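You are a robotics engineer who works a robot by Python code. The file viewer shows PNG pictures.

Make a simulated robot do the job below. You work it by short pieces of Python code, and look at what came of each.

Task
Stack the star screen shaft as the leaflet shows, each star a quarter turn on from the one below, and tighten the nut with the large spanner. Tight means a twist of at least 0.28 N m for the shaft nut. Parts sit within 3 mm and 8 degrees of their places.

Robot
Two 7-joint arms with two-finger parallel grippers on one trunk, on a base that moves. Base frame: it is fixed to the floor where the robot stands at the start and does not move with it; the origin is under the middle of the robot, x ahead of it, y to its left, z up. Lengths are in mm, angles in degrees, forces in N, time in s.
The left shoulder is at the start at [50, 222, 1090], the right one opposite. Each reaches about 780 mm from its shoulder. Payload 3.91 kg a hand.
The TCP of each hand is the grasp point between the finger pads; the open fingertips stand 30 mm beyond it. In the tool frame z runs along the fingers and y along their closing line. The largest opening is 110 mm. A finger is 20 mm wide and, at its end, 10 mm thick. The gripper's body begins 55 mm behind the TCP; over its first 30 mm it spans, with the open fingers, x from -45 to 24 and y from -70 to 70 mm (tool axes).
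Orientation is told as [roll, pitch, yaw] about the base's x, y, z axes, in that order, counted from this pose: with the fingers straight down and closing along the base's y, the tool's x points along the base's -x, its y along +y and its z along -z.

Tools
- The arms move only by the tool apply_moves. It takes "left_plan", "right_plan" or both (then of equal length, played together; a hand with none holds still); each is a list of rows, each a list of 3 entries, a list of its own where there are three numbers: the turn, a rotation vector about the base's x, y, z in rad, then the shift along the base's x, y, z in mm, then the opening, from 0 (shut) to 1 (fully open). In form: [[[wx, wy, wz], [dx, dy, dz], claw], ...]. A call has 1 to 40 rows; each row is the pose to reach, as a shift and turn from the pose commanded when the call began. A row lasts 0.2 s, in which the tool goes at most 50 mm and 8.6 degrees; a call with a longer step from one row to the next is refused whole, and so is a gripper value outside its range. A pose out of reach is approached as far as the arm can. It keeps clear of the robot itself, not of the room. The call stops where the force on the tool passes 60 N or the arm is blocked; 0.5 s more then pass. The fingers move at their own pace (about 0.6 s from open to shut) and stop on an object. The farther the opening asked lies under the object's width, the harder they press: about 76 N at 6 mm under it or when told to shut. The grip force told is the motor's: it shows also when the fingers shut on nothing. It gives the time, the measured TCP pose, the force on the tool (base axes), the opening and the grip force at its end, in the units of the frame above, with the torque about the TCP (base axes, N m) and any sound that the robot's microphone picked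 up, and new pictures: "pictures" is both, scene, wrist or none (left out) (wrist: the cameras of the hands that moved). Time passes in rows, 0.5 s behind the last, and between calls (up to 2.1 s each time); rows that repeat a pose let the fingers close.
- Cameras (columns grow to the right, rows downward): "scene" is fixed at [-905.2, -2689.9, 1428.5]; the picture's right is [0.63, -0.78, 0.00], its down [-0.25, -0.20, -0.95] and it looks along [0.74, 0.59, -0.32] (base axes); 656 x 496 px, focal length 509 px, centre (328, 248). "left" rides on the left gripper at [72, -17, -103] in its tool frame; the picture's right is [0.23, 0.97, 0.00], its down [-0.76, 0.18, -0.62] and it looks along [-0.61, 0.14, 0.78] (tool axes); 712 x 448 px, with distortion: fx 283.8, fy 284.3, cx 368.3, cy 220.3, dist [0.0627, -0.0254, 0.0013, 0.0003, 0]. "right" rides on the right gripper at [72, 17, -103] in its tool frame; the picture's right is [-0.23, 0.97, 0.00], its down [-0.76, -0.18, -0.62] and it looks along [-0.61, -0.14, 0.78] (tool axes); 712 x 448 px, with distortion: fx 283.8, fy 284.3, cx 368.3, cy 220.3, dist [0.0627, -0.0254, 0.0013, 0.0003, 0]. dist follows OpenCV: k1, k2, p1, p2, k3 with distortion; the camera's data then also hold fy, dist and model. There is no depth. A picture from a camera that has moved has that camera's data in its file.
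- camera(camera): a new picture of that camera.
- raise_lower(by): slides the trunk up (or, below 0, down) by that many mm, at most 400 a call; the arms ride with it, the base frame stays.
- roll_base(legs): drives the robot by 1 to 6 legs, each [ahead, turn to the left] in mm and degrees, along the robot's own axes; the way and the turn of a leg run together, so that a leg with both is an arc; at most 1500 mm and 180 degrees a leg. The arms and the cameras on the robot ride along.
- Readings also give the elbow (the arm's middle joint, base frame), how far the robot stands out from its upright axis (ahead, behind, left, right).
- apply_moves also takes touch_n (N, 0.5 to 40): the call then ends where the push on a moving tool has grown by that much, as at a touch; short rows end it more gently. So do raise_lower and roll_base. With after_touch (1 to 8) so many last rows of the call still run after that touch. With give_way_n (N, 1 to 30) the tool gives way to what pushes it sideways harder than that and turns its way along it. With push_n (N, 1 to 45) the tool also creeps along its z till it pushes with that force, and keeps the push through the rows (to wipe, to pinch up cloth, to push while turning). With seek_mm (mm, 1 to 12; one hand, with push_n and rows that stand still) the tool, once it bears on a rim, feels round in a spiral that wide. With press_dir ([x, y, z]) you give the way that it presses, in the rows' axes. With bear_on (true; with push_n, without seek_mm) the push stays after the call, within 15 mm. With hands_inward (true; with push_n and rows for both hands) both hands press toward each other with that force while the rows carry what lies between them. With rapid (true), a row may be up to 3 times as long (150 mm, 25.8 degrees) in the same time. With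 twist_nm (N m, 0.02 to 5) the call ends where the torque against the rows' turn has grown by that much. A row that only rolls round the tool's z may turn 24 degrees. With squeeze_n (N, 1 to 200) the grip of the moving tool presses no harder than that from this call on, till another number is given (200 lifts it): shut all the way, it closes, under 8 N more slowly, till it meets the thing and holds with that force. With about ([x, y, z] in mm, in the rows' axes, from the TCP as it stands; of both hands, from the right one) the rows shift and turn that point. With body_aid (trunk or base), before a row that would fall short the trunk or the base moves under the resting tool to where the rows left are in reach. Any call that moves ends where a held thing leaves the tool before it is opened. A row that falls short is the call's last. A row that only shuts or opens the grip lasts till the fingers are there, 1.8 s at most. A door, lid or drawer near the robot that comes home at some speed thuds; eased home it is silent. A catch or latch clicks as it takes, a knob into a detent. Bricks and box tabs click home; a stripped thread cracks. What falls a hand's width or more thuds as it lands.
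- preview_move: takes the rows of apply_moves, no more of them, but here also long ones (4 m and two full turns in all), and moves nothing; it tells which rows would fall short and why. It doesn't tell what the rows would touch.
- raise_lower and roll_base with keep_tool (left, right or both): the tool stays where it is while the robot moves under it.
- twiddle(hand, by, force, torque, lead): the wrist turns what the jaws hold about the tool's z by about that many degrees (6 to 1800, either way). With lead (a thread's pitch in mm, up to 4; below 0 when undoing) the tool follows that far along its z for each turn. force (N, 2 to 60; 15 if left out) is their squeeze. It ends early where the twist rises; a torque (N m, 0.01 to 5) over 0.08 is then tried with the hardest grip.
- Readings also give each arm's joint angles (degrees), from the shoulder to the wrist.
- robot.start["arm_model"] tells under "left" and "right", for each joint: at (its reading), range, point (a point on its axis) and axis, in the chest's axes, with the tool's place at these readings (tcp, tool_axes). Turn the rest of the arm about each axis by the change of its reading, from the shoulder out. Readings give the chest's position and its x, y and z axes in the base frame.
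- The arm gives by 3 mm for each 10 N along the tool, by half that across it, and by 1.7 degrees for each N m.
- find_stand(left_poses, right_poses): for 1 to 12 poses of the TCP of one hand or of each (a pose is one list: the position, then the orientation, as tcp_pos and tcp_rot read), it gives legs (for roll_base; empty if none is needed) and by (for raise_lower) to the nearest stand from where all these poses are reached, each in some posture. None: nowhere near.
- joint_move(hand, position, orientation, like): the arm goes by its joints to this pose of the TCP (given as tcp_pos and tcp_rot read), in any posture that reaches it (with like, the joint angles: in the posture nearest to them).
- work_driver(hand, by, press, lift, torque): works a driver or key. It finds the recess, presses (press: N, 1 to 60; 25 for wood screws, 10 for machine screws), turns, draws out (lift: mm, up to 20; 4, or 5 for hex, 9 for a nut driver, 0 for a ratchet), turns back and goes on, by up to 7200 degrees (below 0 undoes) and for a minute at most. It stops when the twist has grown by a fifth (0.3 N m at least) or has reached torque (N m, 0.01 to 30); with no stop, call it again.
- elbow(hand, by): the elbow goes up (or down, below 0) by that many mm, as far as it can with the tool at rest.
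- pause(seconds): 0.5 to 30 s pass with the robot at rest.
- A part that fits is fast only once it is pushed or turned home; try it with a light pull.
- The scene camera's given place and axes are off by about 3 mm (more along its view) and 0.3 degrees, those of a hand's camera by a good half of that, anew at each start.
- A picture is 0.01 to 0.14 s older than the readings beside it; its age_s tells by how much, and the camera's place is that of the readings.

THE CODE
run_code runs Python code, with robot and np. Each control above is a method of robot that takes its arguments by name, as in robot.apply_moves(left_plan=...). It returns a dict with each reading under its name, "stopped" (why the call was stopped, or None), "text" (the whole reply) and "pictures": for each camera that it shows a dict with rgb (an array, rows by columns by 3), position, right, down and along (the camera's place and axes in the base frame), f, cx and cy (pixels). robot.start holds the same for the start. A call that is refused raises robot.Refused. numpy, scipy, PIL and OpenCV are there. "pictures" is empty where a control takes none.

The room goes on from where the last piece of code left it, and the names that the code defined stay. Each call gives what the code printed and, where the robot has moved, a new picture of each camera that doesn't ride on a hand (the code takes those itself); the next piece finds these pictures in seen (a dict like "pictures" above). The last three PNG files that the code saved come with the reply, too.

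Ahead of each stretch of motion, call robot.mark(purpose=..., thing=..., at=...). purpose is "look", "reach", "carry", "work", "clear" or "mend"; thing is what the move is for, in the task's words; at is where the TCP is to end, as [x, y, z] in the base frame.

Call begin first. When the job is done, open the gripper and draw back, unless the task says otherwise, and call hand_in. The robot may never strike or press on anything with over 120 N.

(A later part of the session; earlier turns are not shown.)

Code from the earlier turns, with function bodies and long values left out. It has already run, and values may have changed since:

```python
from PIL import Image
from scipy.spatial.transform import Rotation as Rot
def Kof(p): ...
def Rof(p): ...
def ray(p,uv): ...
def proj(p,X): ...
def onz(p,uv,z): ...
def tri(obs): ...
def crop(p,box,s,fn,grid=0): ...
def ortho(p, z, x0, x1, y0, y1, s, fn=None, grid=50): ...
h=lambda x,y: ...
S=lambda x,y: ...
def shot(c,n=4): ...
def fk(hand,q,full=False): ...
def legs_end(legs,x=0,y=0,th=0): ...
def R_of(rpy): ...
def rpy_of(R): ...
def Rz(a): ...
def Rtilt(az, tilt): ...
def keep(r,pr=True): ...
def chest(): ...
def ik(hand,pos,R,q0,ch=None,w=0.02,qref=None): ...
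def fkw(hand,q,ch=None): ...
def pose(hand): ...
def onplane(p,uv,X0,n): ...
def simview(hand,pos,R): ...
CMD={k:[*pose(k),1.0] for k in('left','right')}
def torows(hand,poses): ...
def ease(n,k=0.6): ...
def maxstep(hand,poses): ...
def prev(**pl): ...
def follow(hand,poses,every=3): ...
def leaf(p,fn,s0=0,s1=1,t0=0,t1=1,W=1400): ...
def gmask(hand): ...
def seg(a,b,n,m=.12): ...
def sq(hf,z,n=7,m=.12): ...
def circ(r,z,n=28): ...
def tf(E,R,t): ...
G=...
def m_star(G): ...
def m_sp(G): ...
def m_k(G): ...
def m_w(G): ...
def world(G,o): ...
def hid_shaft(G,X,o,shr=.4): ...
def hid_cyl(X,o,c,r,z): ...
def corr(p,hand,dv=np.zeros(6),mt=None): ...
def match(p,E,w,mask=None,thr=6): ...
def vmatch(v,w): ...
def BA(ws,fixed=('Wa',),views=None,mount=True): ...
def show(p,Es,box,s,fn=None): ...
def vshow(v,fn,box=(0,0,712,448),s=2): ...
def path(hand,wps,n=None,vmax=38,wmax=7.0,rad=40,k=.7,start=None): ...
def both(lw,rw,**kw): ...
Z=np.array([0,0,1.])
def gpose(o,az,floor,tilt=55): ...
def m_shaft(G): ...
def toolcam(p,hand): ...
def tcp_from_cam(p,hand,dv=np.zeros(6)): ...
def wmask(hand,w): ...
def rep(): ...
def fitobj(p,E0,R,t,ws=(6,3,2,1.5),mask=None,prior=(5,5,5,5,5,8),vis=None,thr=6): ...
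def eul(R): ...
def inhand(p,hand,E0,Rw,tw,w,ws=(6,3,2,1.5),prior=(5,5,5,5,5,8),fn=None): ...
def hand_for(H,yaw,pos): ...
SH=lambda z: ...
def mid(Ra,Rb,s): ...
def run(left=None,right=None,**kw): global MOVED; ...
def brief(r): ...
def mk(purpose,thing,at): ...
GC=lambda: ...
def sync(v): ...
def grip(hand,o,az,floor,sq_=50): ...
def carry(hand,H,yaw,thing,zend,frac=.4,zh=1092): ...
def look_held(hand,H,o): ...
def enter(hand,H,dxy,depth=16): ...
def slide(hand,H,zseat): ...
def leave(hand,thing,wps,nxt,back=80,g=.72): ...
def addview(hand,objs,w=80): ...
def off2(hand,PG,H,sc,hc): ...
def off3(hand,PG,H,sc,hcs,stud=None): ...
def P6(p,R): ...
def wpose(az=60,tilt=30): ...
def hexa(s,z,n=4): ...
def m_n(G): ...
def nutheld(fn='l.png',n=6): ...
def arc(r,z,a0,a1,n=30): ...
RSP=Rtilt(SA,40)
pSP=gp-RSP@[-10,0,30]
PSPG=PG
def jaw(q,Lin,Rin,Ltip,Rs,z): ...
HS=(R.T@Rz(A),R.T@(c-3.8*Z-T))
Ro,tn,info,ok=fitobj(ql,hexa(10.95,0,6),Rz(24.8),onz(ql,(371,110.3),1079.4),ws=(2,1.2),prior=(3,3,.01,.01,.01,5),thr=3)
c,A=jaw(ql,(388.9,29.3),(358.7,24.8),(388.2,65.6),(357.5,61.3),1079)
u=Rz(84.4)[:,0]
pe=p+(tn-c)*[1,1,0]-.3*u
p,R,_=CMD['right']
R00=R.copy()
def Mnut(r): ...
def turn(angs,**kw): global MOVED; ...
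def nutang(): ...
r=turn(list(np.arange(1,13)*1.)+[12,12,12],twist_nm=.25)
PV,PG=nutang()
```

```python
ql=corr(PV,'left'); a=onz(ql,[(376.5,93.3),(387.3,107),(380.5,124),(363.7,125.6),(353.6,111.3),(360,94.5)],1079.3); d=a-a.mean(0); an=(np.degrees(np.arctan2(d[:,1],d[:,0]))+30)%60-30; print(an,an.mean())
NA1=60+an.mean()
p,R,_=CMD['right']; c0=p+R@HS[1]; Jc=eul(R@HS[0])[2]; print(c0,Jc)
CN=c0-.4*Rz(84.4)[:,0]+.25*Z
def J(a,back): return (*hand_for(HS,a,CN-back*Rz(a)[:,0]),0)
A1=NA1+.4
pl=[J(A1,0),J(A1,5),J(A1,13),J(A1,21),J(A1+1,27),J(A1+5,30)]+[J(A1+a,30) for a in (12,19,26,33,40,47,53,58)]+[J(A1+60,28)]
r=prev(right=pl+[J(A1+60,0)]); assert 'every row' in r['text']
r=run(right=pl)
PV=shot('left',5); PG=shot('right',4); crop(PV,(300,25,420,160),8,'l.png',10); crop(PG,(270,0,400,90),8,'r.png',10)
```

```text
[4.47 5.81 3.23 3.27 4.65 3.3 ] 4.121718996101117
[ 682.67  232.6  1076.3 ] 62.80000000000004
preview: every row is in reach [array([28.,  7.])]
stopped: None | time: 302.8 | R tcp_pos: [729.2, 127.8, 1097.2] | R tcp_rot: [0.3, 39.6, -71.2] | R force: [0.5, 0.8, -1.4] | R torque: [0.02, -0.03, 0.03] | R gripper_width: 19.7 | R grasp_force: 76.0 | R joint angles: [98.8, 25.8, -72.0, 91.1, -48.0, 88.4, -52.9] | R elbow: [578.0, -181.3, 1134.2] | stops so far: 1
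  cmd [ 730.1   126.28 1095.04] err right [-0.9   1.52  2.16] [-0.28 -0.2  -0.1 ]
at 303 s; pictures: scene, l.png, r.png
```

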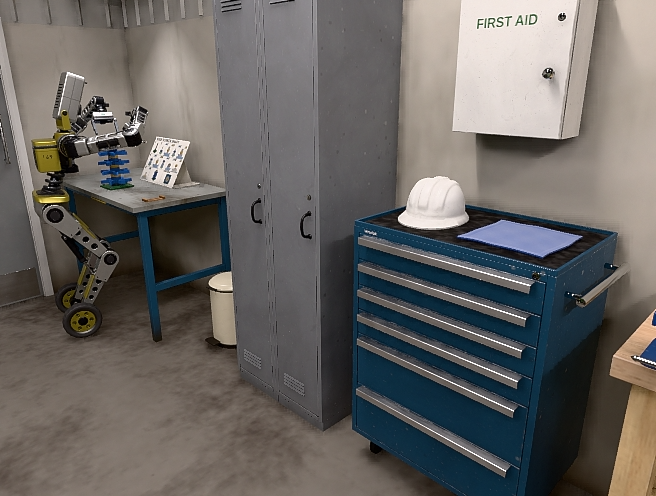

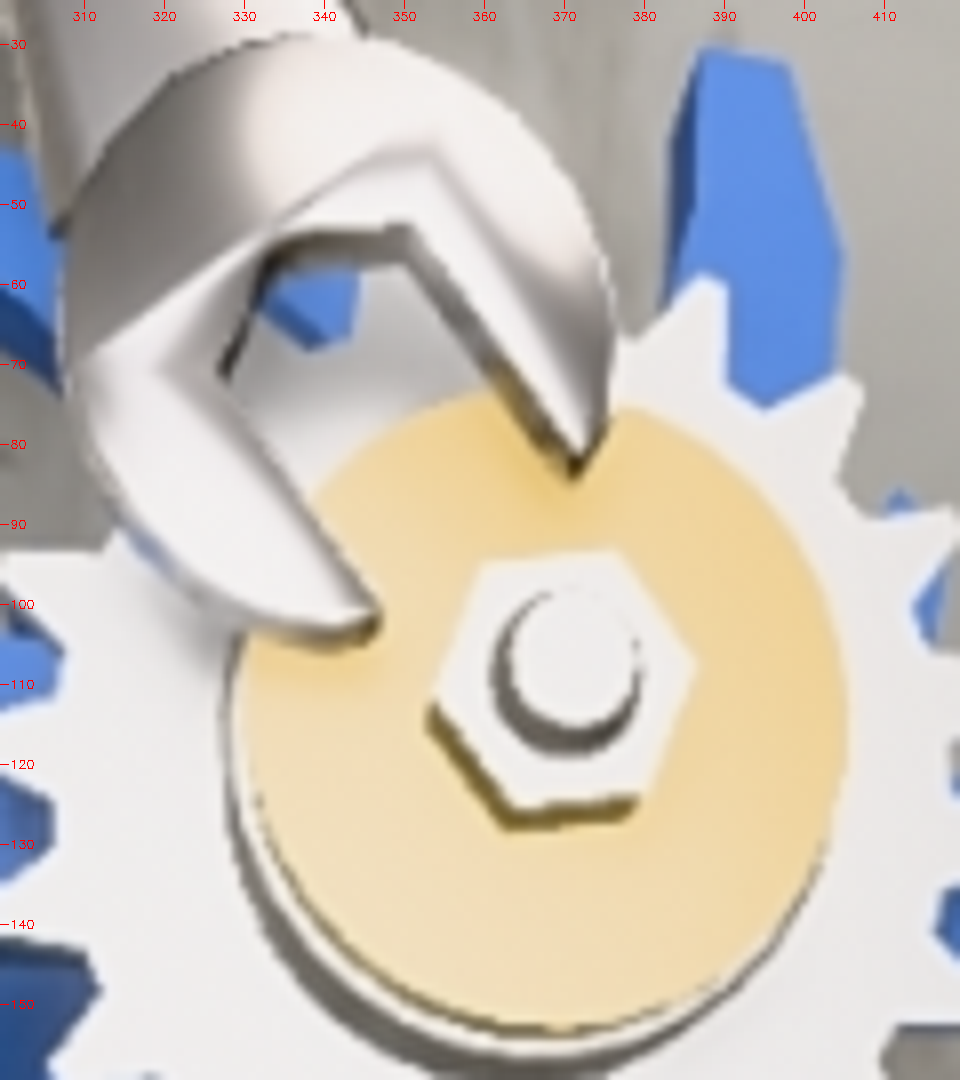

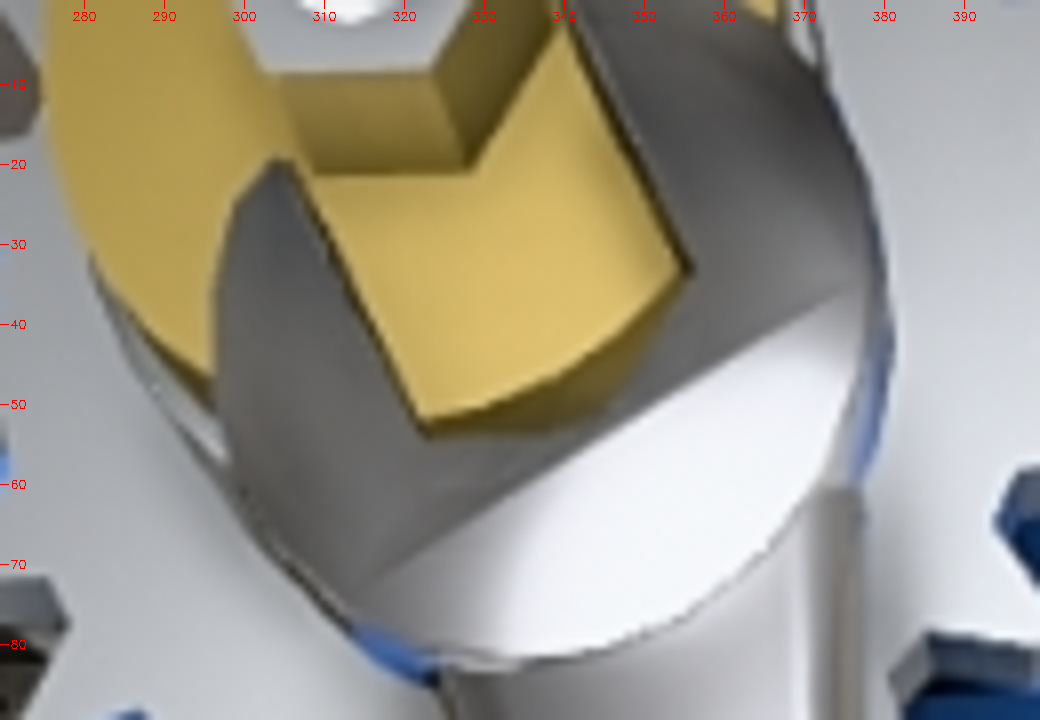

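```python
ql,qr=corr(PV,'left'),corr(PG,'right')
a=onz(ql,[(376.5,93),(386.4,107.5),(379.6,123.6),(363.4,125.6),(353.5,111.7),(359.9,94.9)],1079.3); tn=a.mean(0); d=a-tn; an=(np.degrees(np.arctan2(d[:,1],d[:,0]))+30)%60-30; NA2=120+an.mean(); print(tn,an,NA2)
print(tri([(ql,(350.6,52.3)),(qr,(323,54))]),tri([(ql,(326.8,71.3)),(qr,(356.6,33))]))
c,A=jaw(ql,(350.6,52.3),(326.8,71.3),(372.3,81.7),(346.7,100),1079.3); e=Rz(-NA2)@(c-tn); print('in nut frame',e,A)
assert abs(e[1])<1.5 and abs(A-NA2)<2.5
p,R,_=CMD['right']; u=Rz(NA2)[:,0]; pe=p+(tn-c)*[1,1,0]-.6*u-.4*Z
r=run(right=[(pe-x*u,R,0) for x in (23,20,17,14,11,8,5,2.5,0,0,0)],touch_n=6); print(Mnut(r))
R00=R.copy(); PV,PG=nutang()
```

```text
[ 681.28  233.14 1079.3 ] [3.74 4.72 2.72 3.4  5.71 3.05] 123.89104798866164
(array([ 692.47,  200.05, 1080.4 ]), [array([-1.9,  0.8]), array([-2.5,  0.2])]) (array([ 708.18,  211.  , 1080.78]), [array([-2.3,  0.7]), array([-3. ,  0.3])])
jaw [ 704.52  204.97 1079.3 ] [ 125.76  122.79 -234.98] 18.99
in nut frame [-36.34  -3.58   0.  ] 4.5210707311890035
Traceback (most recent call last):
  File "code77", line 6, in <module>
    assert abs(e[1])<1.5 and abs(A-NA2)<2.5
           ^^^^^^^^^^^^^^^^^^^^^^^^^^^^^^^^
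AssertionError
at 303 s; pictures: none, as the robot has not moved
```

```python
a=onz(ql,[(350.6,52.3),(326.8,71.3)],1079.8); A=124.5; c=a.mean(0)+5.6*Rz(A)[:,0]; e=Rz(-NA2)@(c-tn); print('in nut frame',e)
b=onz(qr,[(323,54),(356.6,33)],1079.8).mean(0)+5.6*Rz(A)[:,0]; nn=onz(qr,(323.5,8.3),1079.3)+10.95*Rz(NA2)[:,0]; print('right cam',Rz(-NA2)@(b-nn))
assert abs(e[1])<1.5
p,R,_=CMD['right']; u=Rz(NA2)[:,0]; pe=p+(tn-c)*[1,1,0]-.6*u-.6*Z
r=run(right=[(pe-x*u,R,0) for x in (23,20,17,14,11,8,5,2.5,0,0,0)],touch_n=6); print(Mnut(r))
R00=R.copy(); PV,PG=nutang()
```

```text
in nut frame [-27.83   1.22   0.5 ]
right cam [-25.69   0.44   0.5 ]
stopped: stopped in row 4 (right hand): the force on the tool changed by as much as was asked; the commanded pose now lies on the row's line, as far along as the tool got | time: 304.2 | R tcp_pos: [726.9, 132.7, 1095.1] | R tcp_rot: [0.2, 39.8, -71.4] | R force: [0.3, -2.6, -1.7] | R torque: [0.0, -0.01, 0.06] | R gripper_width: 19.7 | R grasp_force: 76.0 | R joint angles: [98.7, 25.4, -71.9, 91.9, -48.3, 87.6, -51.9] | R elbow: [583.5, -178.1, 1133.9] | stops so far: 1
  cmd [ 727.12  132.89 1094.44] err right [-0.22 -0.19  0.66] [-0.11 -0.07 -0.23]
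0.003657625537908618
at 304 s; pictures: scene, l.png, r.png
```

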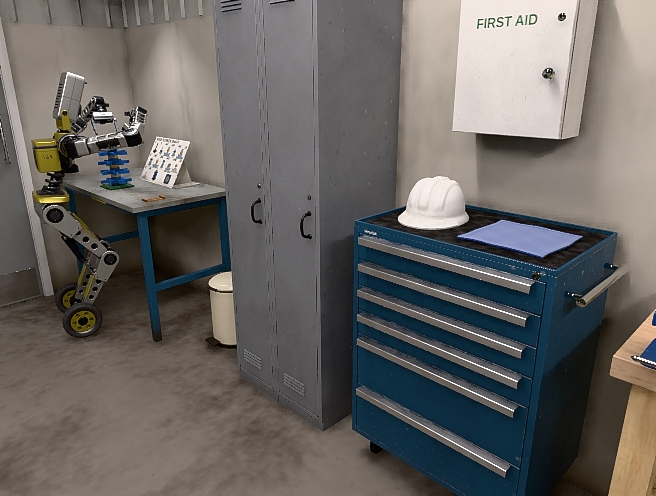

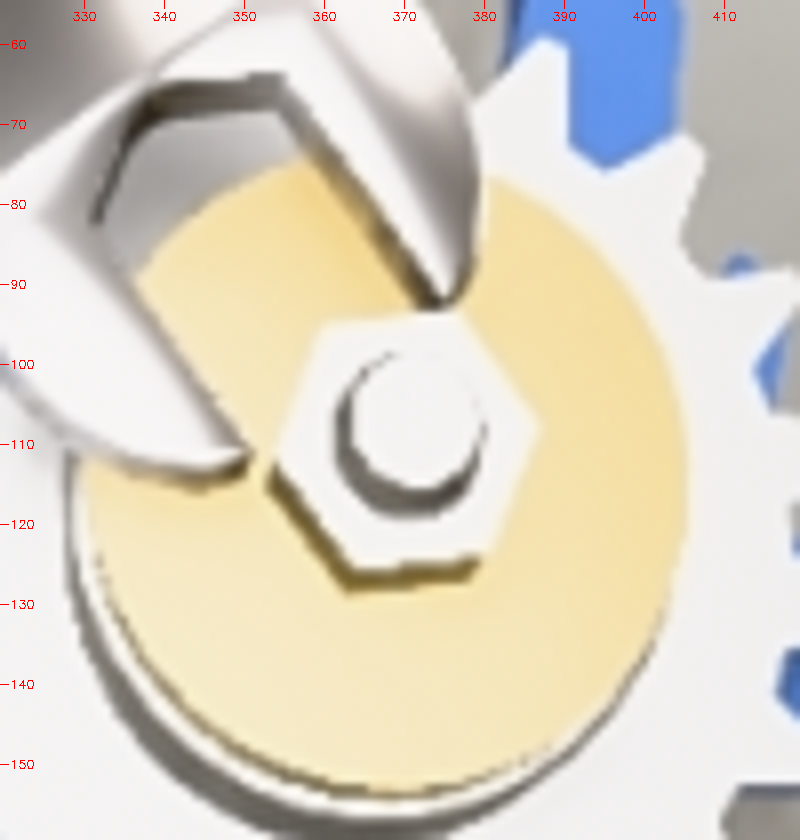

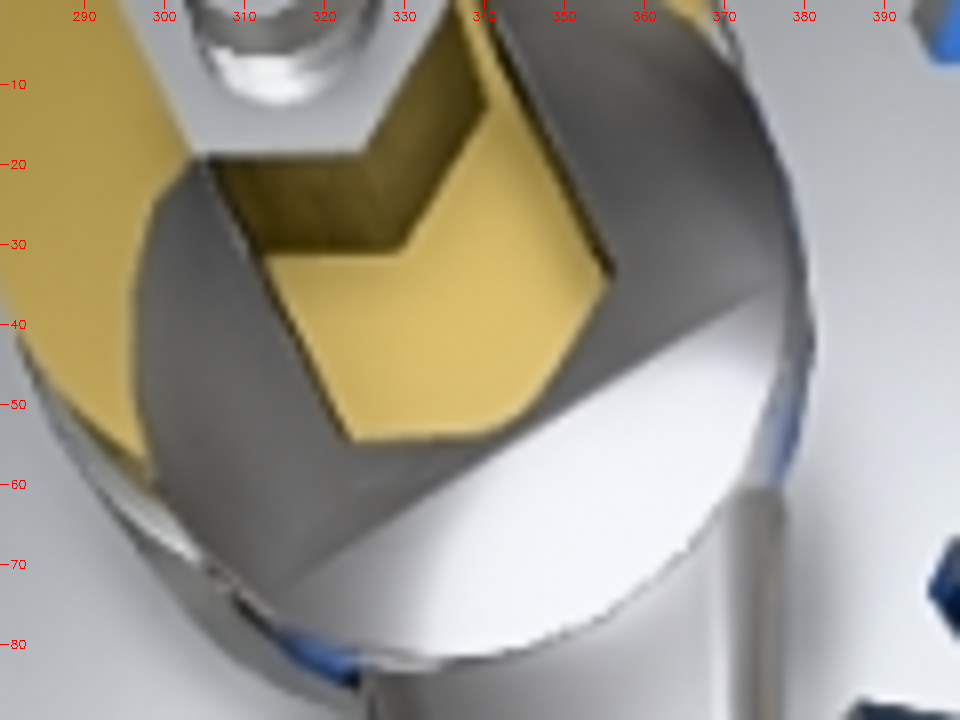

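```python
vv=Rz(NA2)[:,1]; pe=pe+1.15*vv-.3*u; p,R,_=CMD['right']; d0=(pe-p)@u; print(d0)
r=run(right=[(pe-x*u,R,0) for x in (d0,d0-1.5,d0-3.5,13,10,7,4.5,2,0,0,0)],touch_n=8); print(Mnut(r))
PV,PG=nutang()
```

```text
19.774999999999945
stopped: None | time: 306.6 | R tcp_pos: [715.6, 147.9, 1094.7] | R tcp_rot: [0.1, 40.2, -71.2] | R force: [0.3, 0.5, -1.5] | R mean force: [0.83, 0.1, -1.12] | R torque: [0.01, -0.02, -0.04] | R gripper_width: 19.7 | R grasp_force: 76.4 | R joint angles: [98.5, 24.8, -71.8, 94.9, -48.3, 85.2, -49.3] | R elbow: [584.1, -175.6, 1132.5] | stops so far: 1
  cmd [ 715.14  148.67 1094.44] err right [ 0.46 -0.77  0.26] [0.24 0.14 0.03]
0.03198521203396439
at 307 s; pictures: scene, l.png, r.png
```

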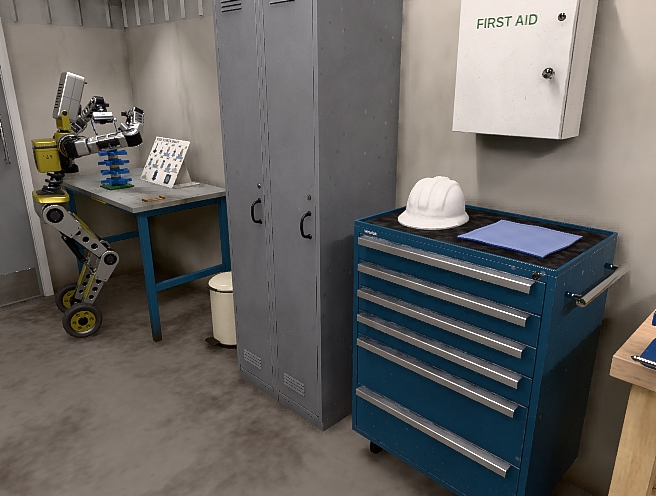

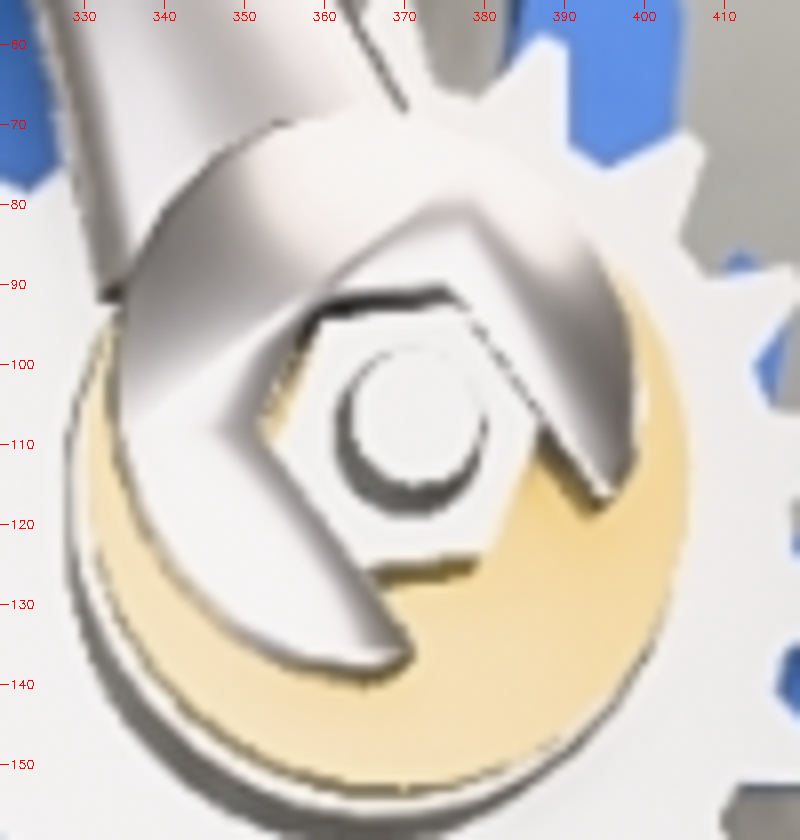

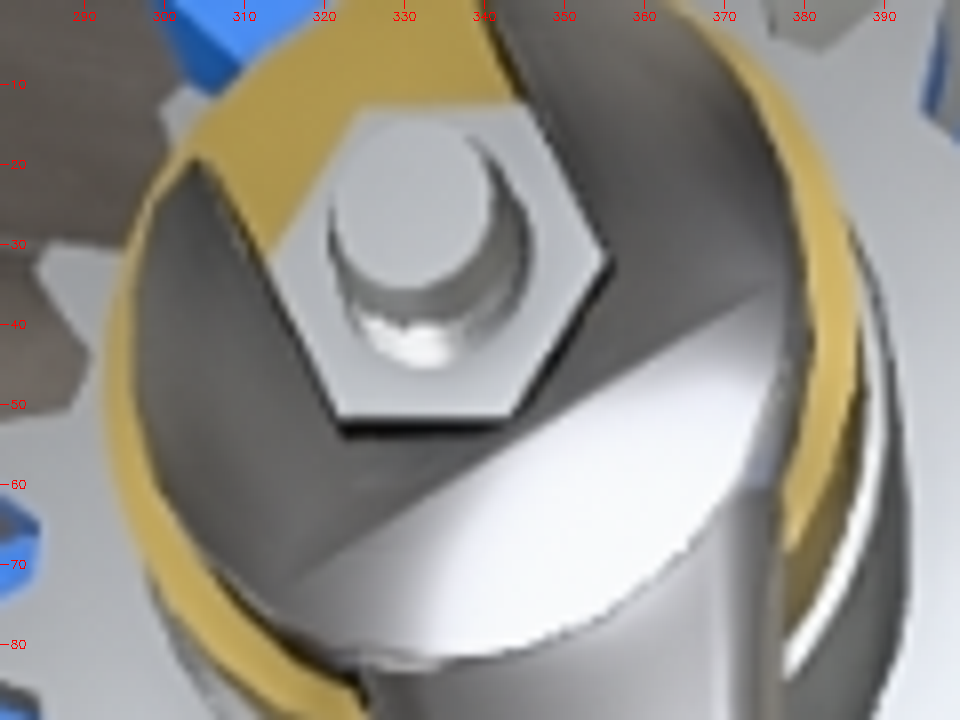

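```python
r=turn([1,2.5]+list(np.arange(4,21,2.))+[21.3,22,22,22,22],twist_nm=.5)
PV,PG=nutang()
```

```text
stopped: None | time: 309.9 | R tcp_pos: [682.8, 142.3, 1094.1] | R tcp_rot: [-0.1, 39.7, -93.0] | R force: [2.3, -3.1, -2.0] | R mean force: [2.9, -3.17, -2.28] | R torque: [-0.12, 0.16, 0.12] | R gripper_width: 19.7 | R grasp_force: 75.8 | R joint angles: [102.6, 36.0, -72.9, 113.8, -54.5, 70.9, -23.1] | R elbow: [538.9, -216.8, 1147.7] | stops so far: 1
turned 21.640685561150534 M 0.3804513273771295
at 310 s; pictures: scene, l.png, r.png
```

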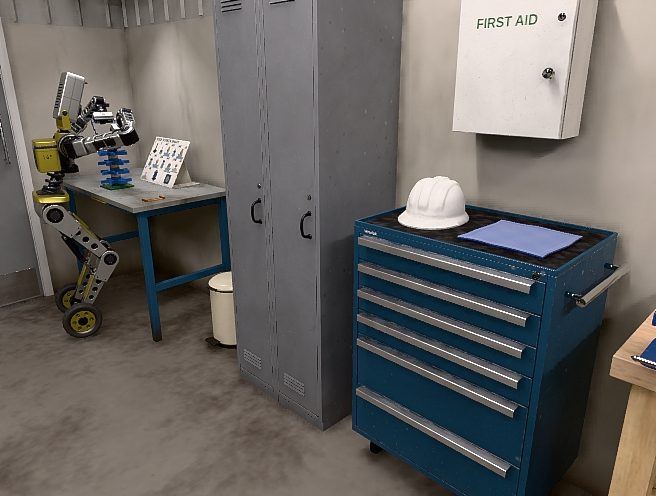

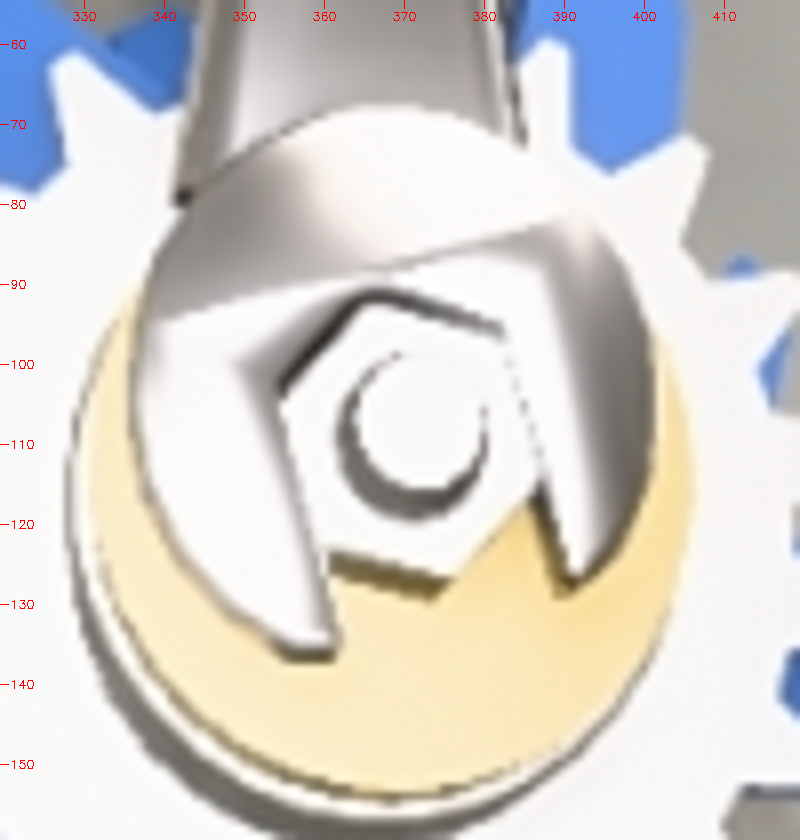

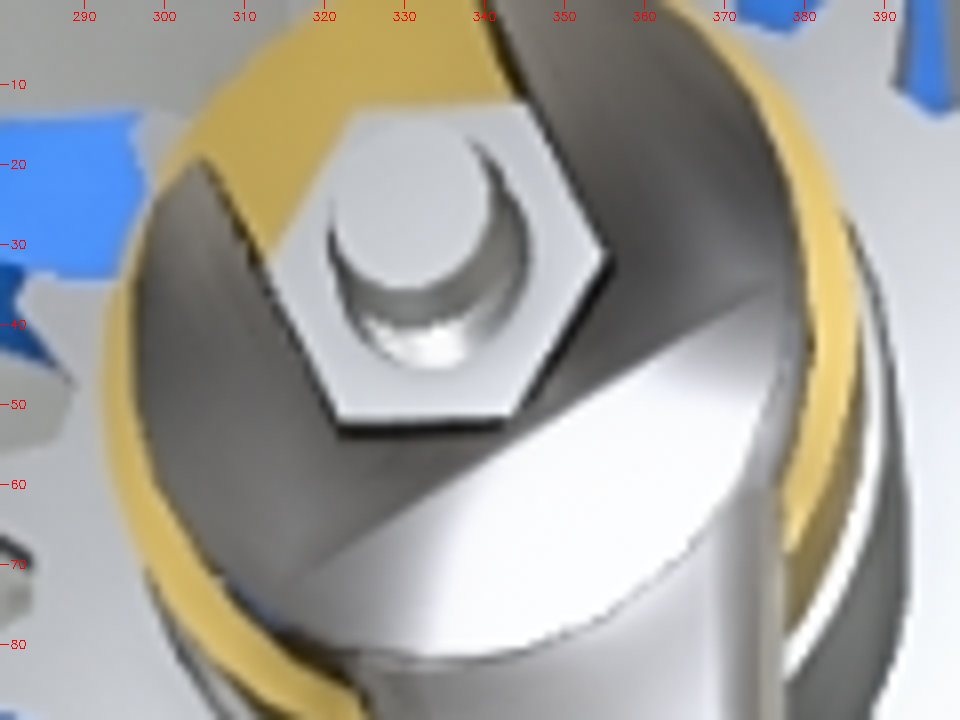

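```python
r=turn([1,2.5,4,5.5,6.5,7,7,7,7],twist_nm=.15)
PV,PG=nutang()
```

```text
stopped: None | time: 312.2 | R tcp_pos: [670.9, 143.9, 1093.8] | R tcp_rot: [-0.3, 39.7, -100.2] | R force: [2.7, -0.5, -2.5] | R mean force: [2.73, -0.75, -2.69] | R torque: [-0.11, 0.21, 0.13] | R gripper_width: 19.7 | R grasp_force: 76.0 | R joint angles: [105.0, 38.5, -73.7, 119.3, -57.5, 67.1, -13.2] | R elbow: [524.7, -223.8, 1155.6] | stops so far: 1
turned 28.712544927997573 M 0.3786444317973382
at 312 s; pictures: scene, l.png, r.png
```

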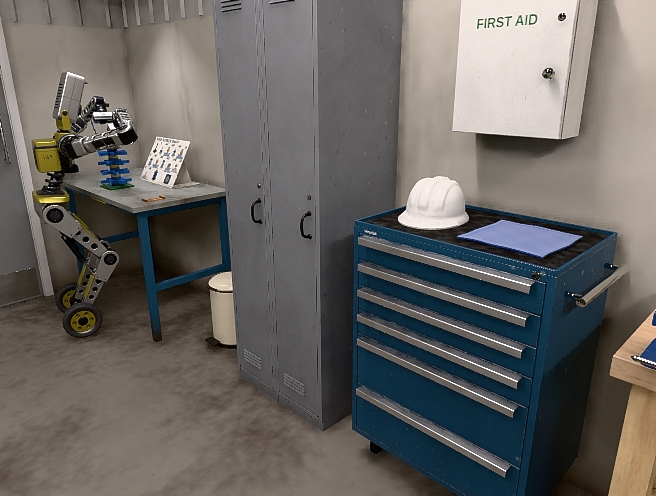

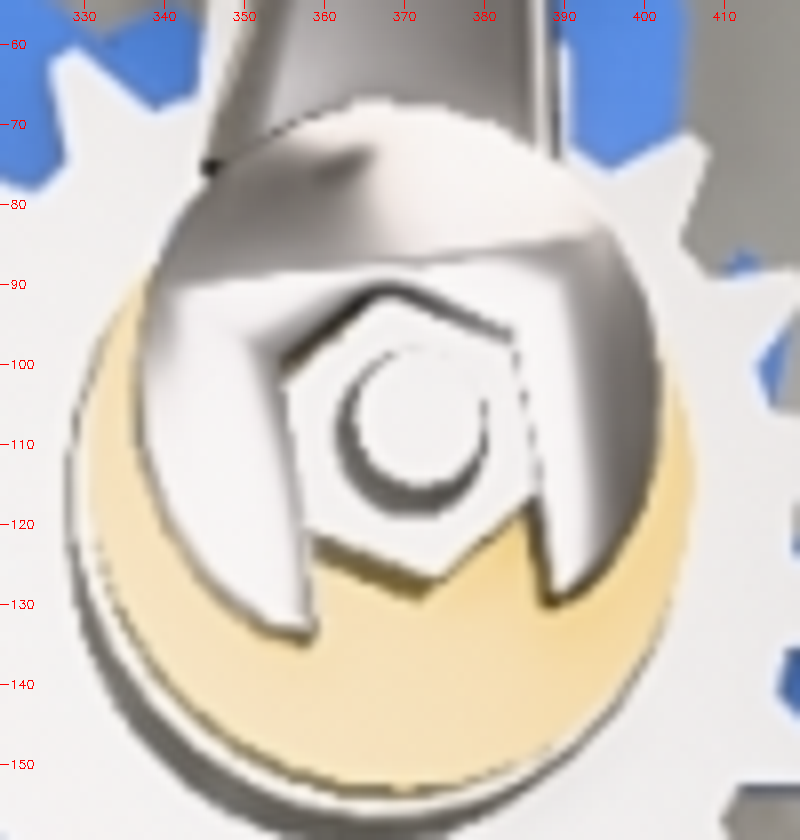

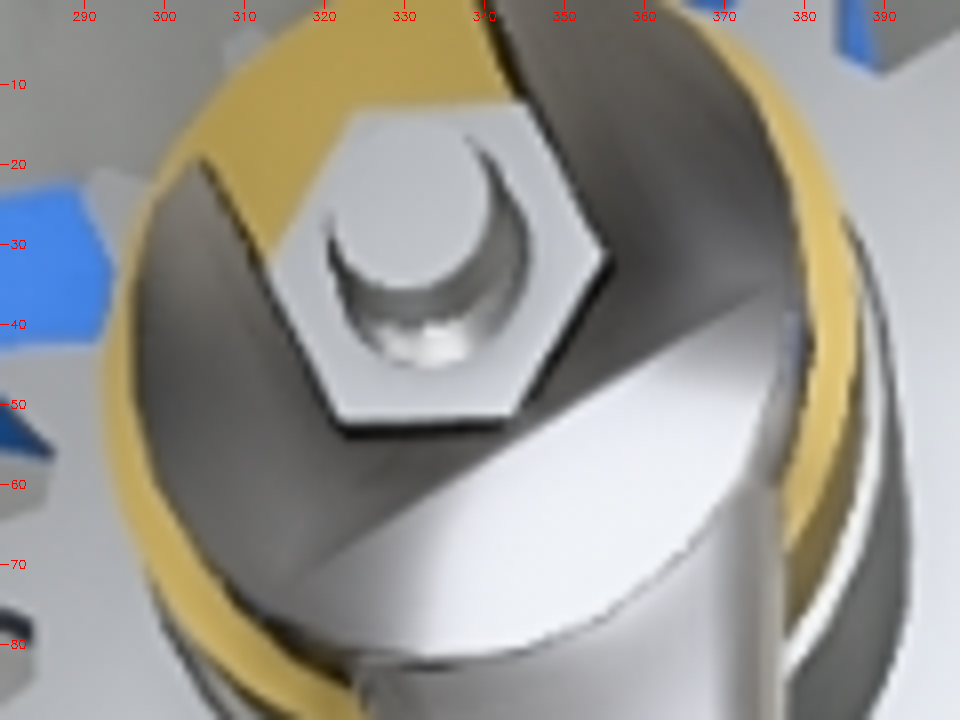

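```python
ms=[]
for i in range(3):
    r=robot.pause(seconds=.5); keep(r,False); ms.append(Mnut(r)); print(r['right_mean force'],r['right_torque'],[k for k in r if 'sound' in k or 'heard' in k])
print(ms,np.mean(ms))
```

```text
[2.63, -0.68, -2.38] [-0.12, 0.19, 0.15] []
[2.58, -0.79, -2.59] [-0.1, 0.18, 0.14] []
[2.35, -0.77, -2.99] [-0.14, 0.14, 0.12] []
[np.float64(0.3890278457126126), np.float64(0.3759541034073489), np.float64(0.3355751488586087)] 0.3668523659928567
at 314 s; pictures: scene
```

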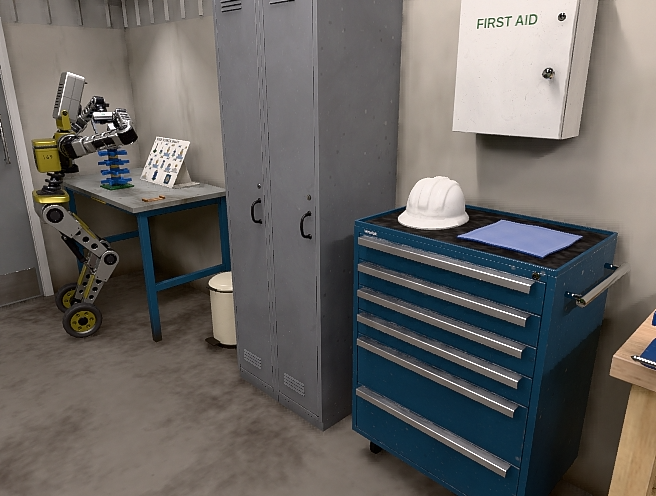

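```python
p,R,_=CMD['right']; CN=p+R@HS[1]+.3*Z; A1=eul(R@HS[0])[2]+1.3
off=[J(A1,0),J(A1,5),J(A1,13),J(A1,23)]
pb,Rb,_=J(A1,60)
pl=off+path('right',[(pb+4*Z,Rb,0),(np.array([645,-40,1085.]),mid(Rb,RSP,.25),0),(pSP+65*Z,RSP,0),(pSP+10*Z,RSP,0)],rad=40,vmax=30,start=list(off[-1]),k=.55)
print(len(pl),[(p+R@HS[1]).round().astype(int).tolist() for p,R,g in pl])
r=prev(right=pl); assert 'every row' in r['text']
mk('carry','large spanner',pSP); r=run(right=pl)
PG=shot('right',4); PV=shot('left',6)
Image.fromarray(np.hstack([PSPG['rgb'][:270,250:510],PG['rgb'][:270,250:510]])).resize((1300,675),Image.BICUBIC).save('r.png'); crop(PV,(250,10,470,240),4.5,'l.png',10); print(tcp_from_cam(PG,'right')[0],tcp_from_cam(PSPG,'right')[0])
```

```text
26 [[684, 232, 1076], [684, 227, 1076], [685, 219, 1076], [686, 209, 1076], [688, 197, 1078], [689, 182, 1079], [690, 164, 1079], [690, 144, 1077], [690, 121, 1075], [689, 96, 1072], [689, 68, 1069], [689, 41, 1062], [694, 12, 1048], [700, -16, 1030], [706, -46, 1011], [711, -76, 992], [715, -107, 974], [717, -137, 955], [719, -167, 938], [719, -196, 921], [719, -223, 905], [718, -246, 889], [717, -258, 873], [717, -260, 856], [717, -260, 841], [717, -260, 829]]
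preview: every row is in reach [array([29.2,  6.7])]
stopped: None | time: 319.4 | R tcp_pos: [627.8, -254.1, 848.3] | R tcp_rot: [-0.1, 39.9, 174.3] | R force: [0.7, 0.9, -1.8] | R torque: [0.03, 0.02, 0.01] | R gripper_width: 19.7 | R grasp_force: 75.9 | R joint angles: [74.9, 100.0, -96.3, 124.4, -115.5, 32.9, 23.3] | R elbow: [235.9, -257.3, 1092.1] | stops so far: 1
  cmd [ 628.44 -254.11  846.91] err right [-0.64  0.01  1.39] [0.09 0.09 0.26]
[ 628.36 -253.8   848.55] [ 627.4  -256.16  835.47]
at 319 s; pictures: scene, r.png, l.png
```

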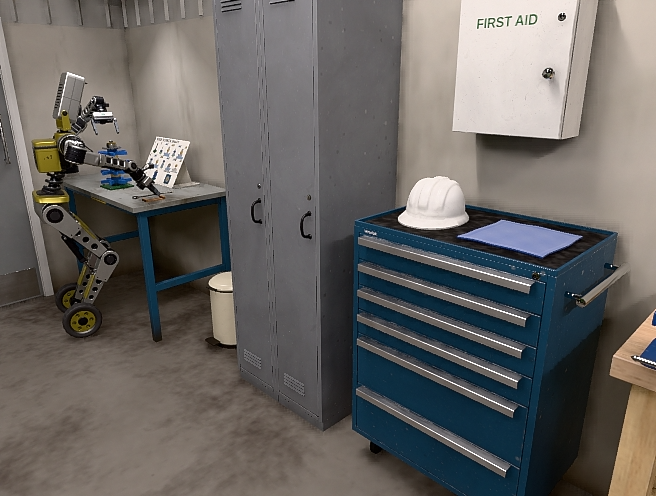

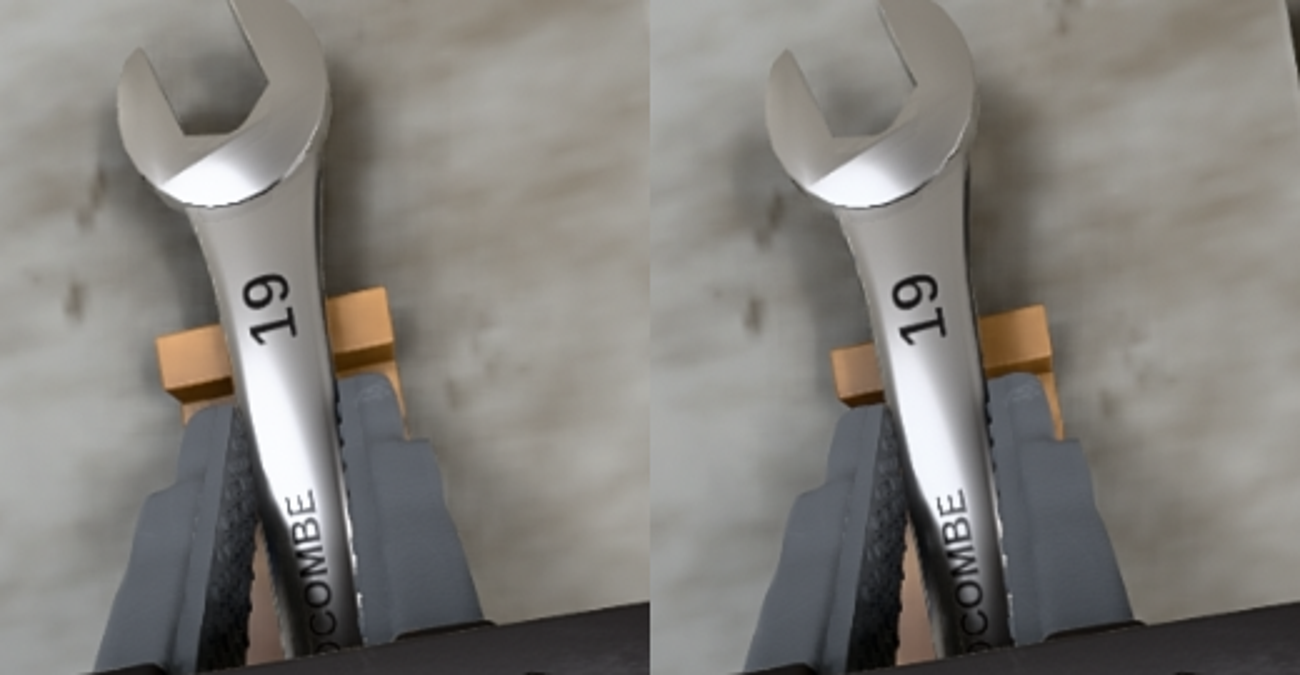

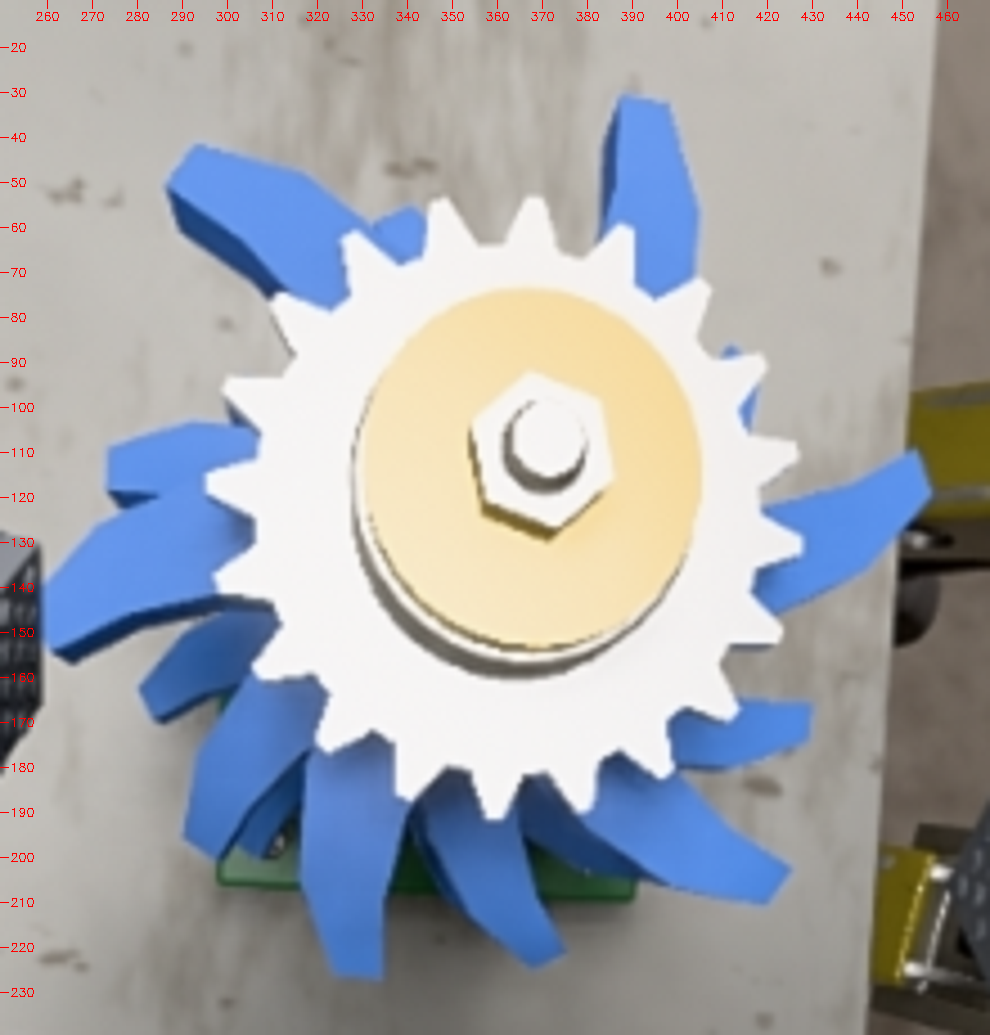

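```python
p=pSP+[-.7,-1.5,0]
r=run(right=[(p+x*Z,RSP,0) for x in (6,3,1,-.5,-2,-3.5,-5,-6)],touch_n=3)
assert r['stopped'] and r['right_tcp_pos'][2]<840
p,R,_=CMD['right']; mk('clear','large spanner',[590,-250,980])
r=run(right=[(p,R,.4)])
pl=both([(np.array([735,470,1110.]),Rtilt(-100,62),1)],[(p+45*Z,R,.6),(np.array([590,-250,980.]),R,1)],vmax=28)
r=prev(**pl); follow('left',pl['left']); assert 'every row' in r['text']
r=run(**pl)
PV=shot('left',6); PG=shot('right',4); q=corr(PV,'left')
Es=[tf(m_star(GC())[56:],Rz(G['sa']+90*(k+1)),SH(830+56*k)) for k in range(4)]
show(q,Es,(230,0,500,230),4.5,'l.png'); crop(PG,(0,0,712,448),1.5,'r.png'); crop(shot('scene',6),(80,120,200,210),10,'s.png')
```

```text
stopped: stopped in row 8 (right hand): the force on the tool changed by as much as was asked; the commanded pose now lies on the row's line, as far along as the tool got | time: 321.4 | R tcp_pos: [628.4, -256.7, 836.5] | R tcp_rot: [-0.1, 39.9, 174.3] | R force: [0.8, -0.4, -1.7] | R torque: [-0.02, 0.01, -0.03] | R gripper_width: 19.7 | R grasp_force: 76.1 | R joint angles: [73.7, 98.9, -97.5, 122.9, -117.5, 30.8, 24.4] | R elbow: [238.8, -259.2, 1090.9] | stops so far: 1
  cmd [ 627.74 -255.61  836.48] err right [ 0.66 -1.09  0.02] [0.09 0.09 0.26]
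stopped: None | time: 321.9 | R tcp_pos: [628.3, -256.1, 836.1] | R tcp_rot: [-0.1, 39.9, 174.3] | R force: [-0.5, 0.3, -0.6] | R mean force: [0.13, 0.11, -0.67] | R torque: [-0.01, 0.02, 0.01] | R gripper_width: 43.8 | R grasp_force: 0.0 | R joint angles: [73.7, 98.9, -97.7, 123.0, -117.9, 30.7, 24.7] | R elbow: [238.8, -259.2, 1090.9] | stops so far: 1
  cmd [ 627.74 -255.61  836.48] err right [ 0.56 -0.49 -0.38] [0.09 0.09 0.26]
preview: every row is in reach [array([27.5,  4.1]), array([22.5,  0. ])]
left 3 [ 709.  343. 1132.] [109.  80. -66. 125. -39.  84. -27.] 0.0 [ 647.  692. 1113.]
left 6 [ 725.  420. 1118.] [105. 100. -72. 121. -30.  85. -48.] 0.0 [ 561.  727. 1082.]
left 9 [ 735.  470. 1110.] [105. 107. -77. 114. -25.  89. -60.] 0.0 [ 524.  732. 1071.]
stopped: None | time: 324.2 | L tcp_pos: [736.4, 470.2, 1111.0] | L tcp_rot: [0.1, 61.5, 80.0] | L force: [-0.6, -0.5, 0.2] | L torque: [-0.05, -0.02, -0.05] | L gripper_width: 110.1 | L grasp_force: 0.1 | L joint angles: [102.7, 107.5, -75.6, 114.1, -24.6, 89.1, -59.9] | L elbow: [526.3, 731.0, 1075.3] | R tcp_pos: [588.0, -249.7, 977.9] | R tcp_rot: [0.2, 40.1, 174.4] | R force: [-0.2, -0.6, -1.1] | R torque: [-0.01, 0.04, -0.02] | R gripper_width: 109.7 | R grasp_force: 0.0 | R joint angles: [84.7, 112.4, -76.9, 131.7, -88.9, 55.0, 8.8] | R elbow: [179.9, -224.1, 1096.2] | stops so far: 1
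  cmd [ 735.  470. 1110.] err left [1.4 0.2 1. ] [ 0.5  -0.04 -0.09]
  cmd [ 590. -250.  980.] err right [-2.   0.3 -2.1] [-0.16 -0.08  0.17]
at 324 s; pictures: scene, l.png, r.png, s.png
```

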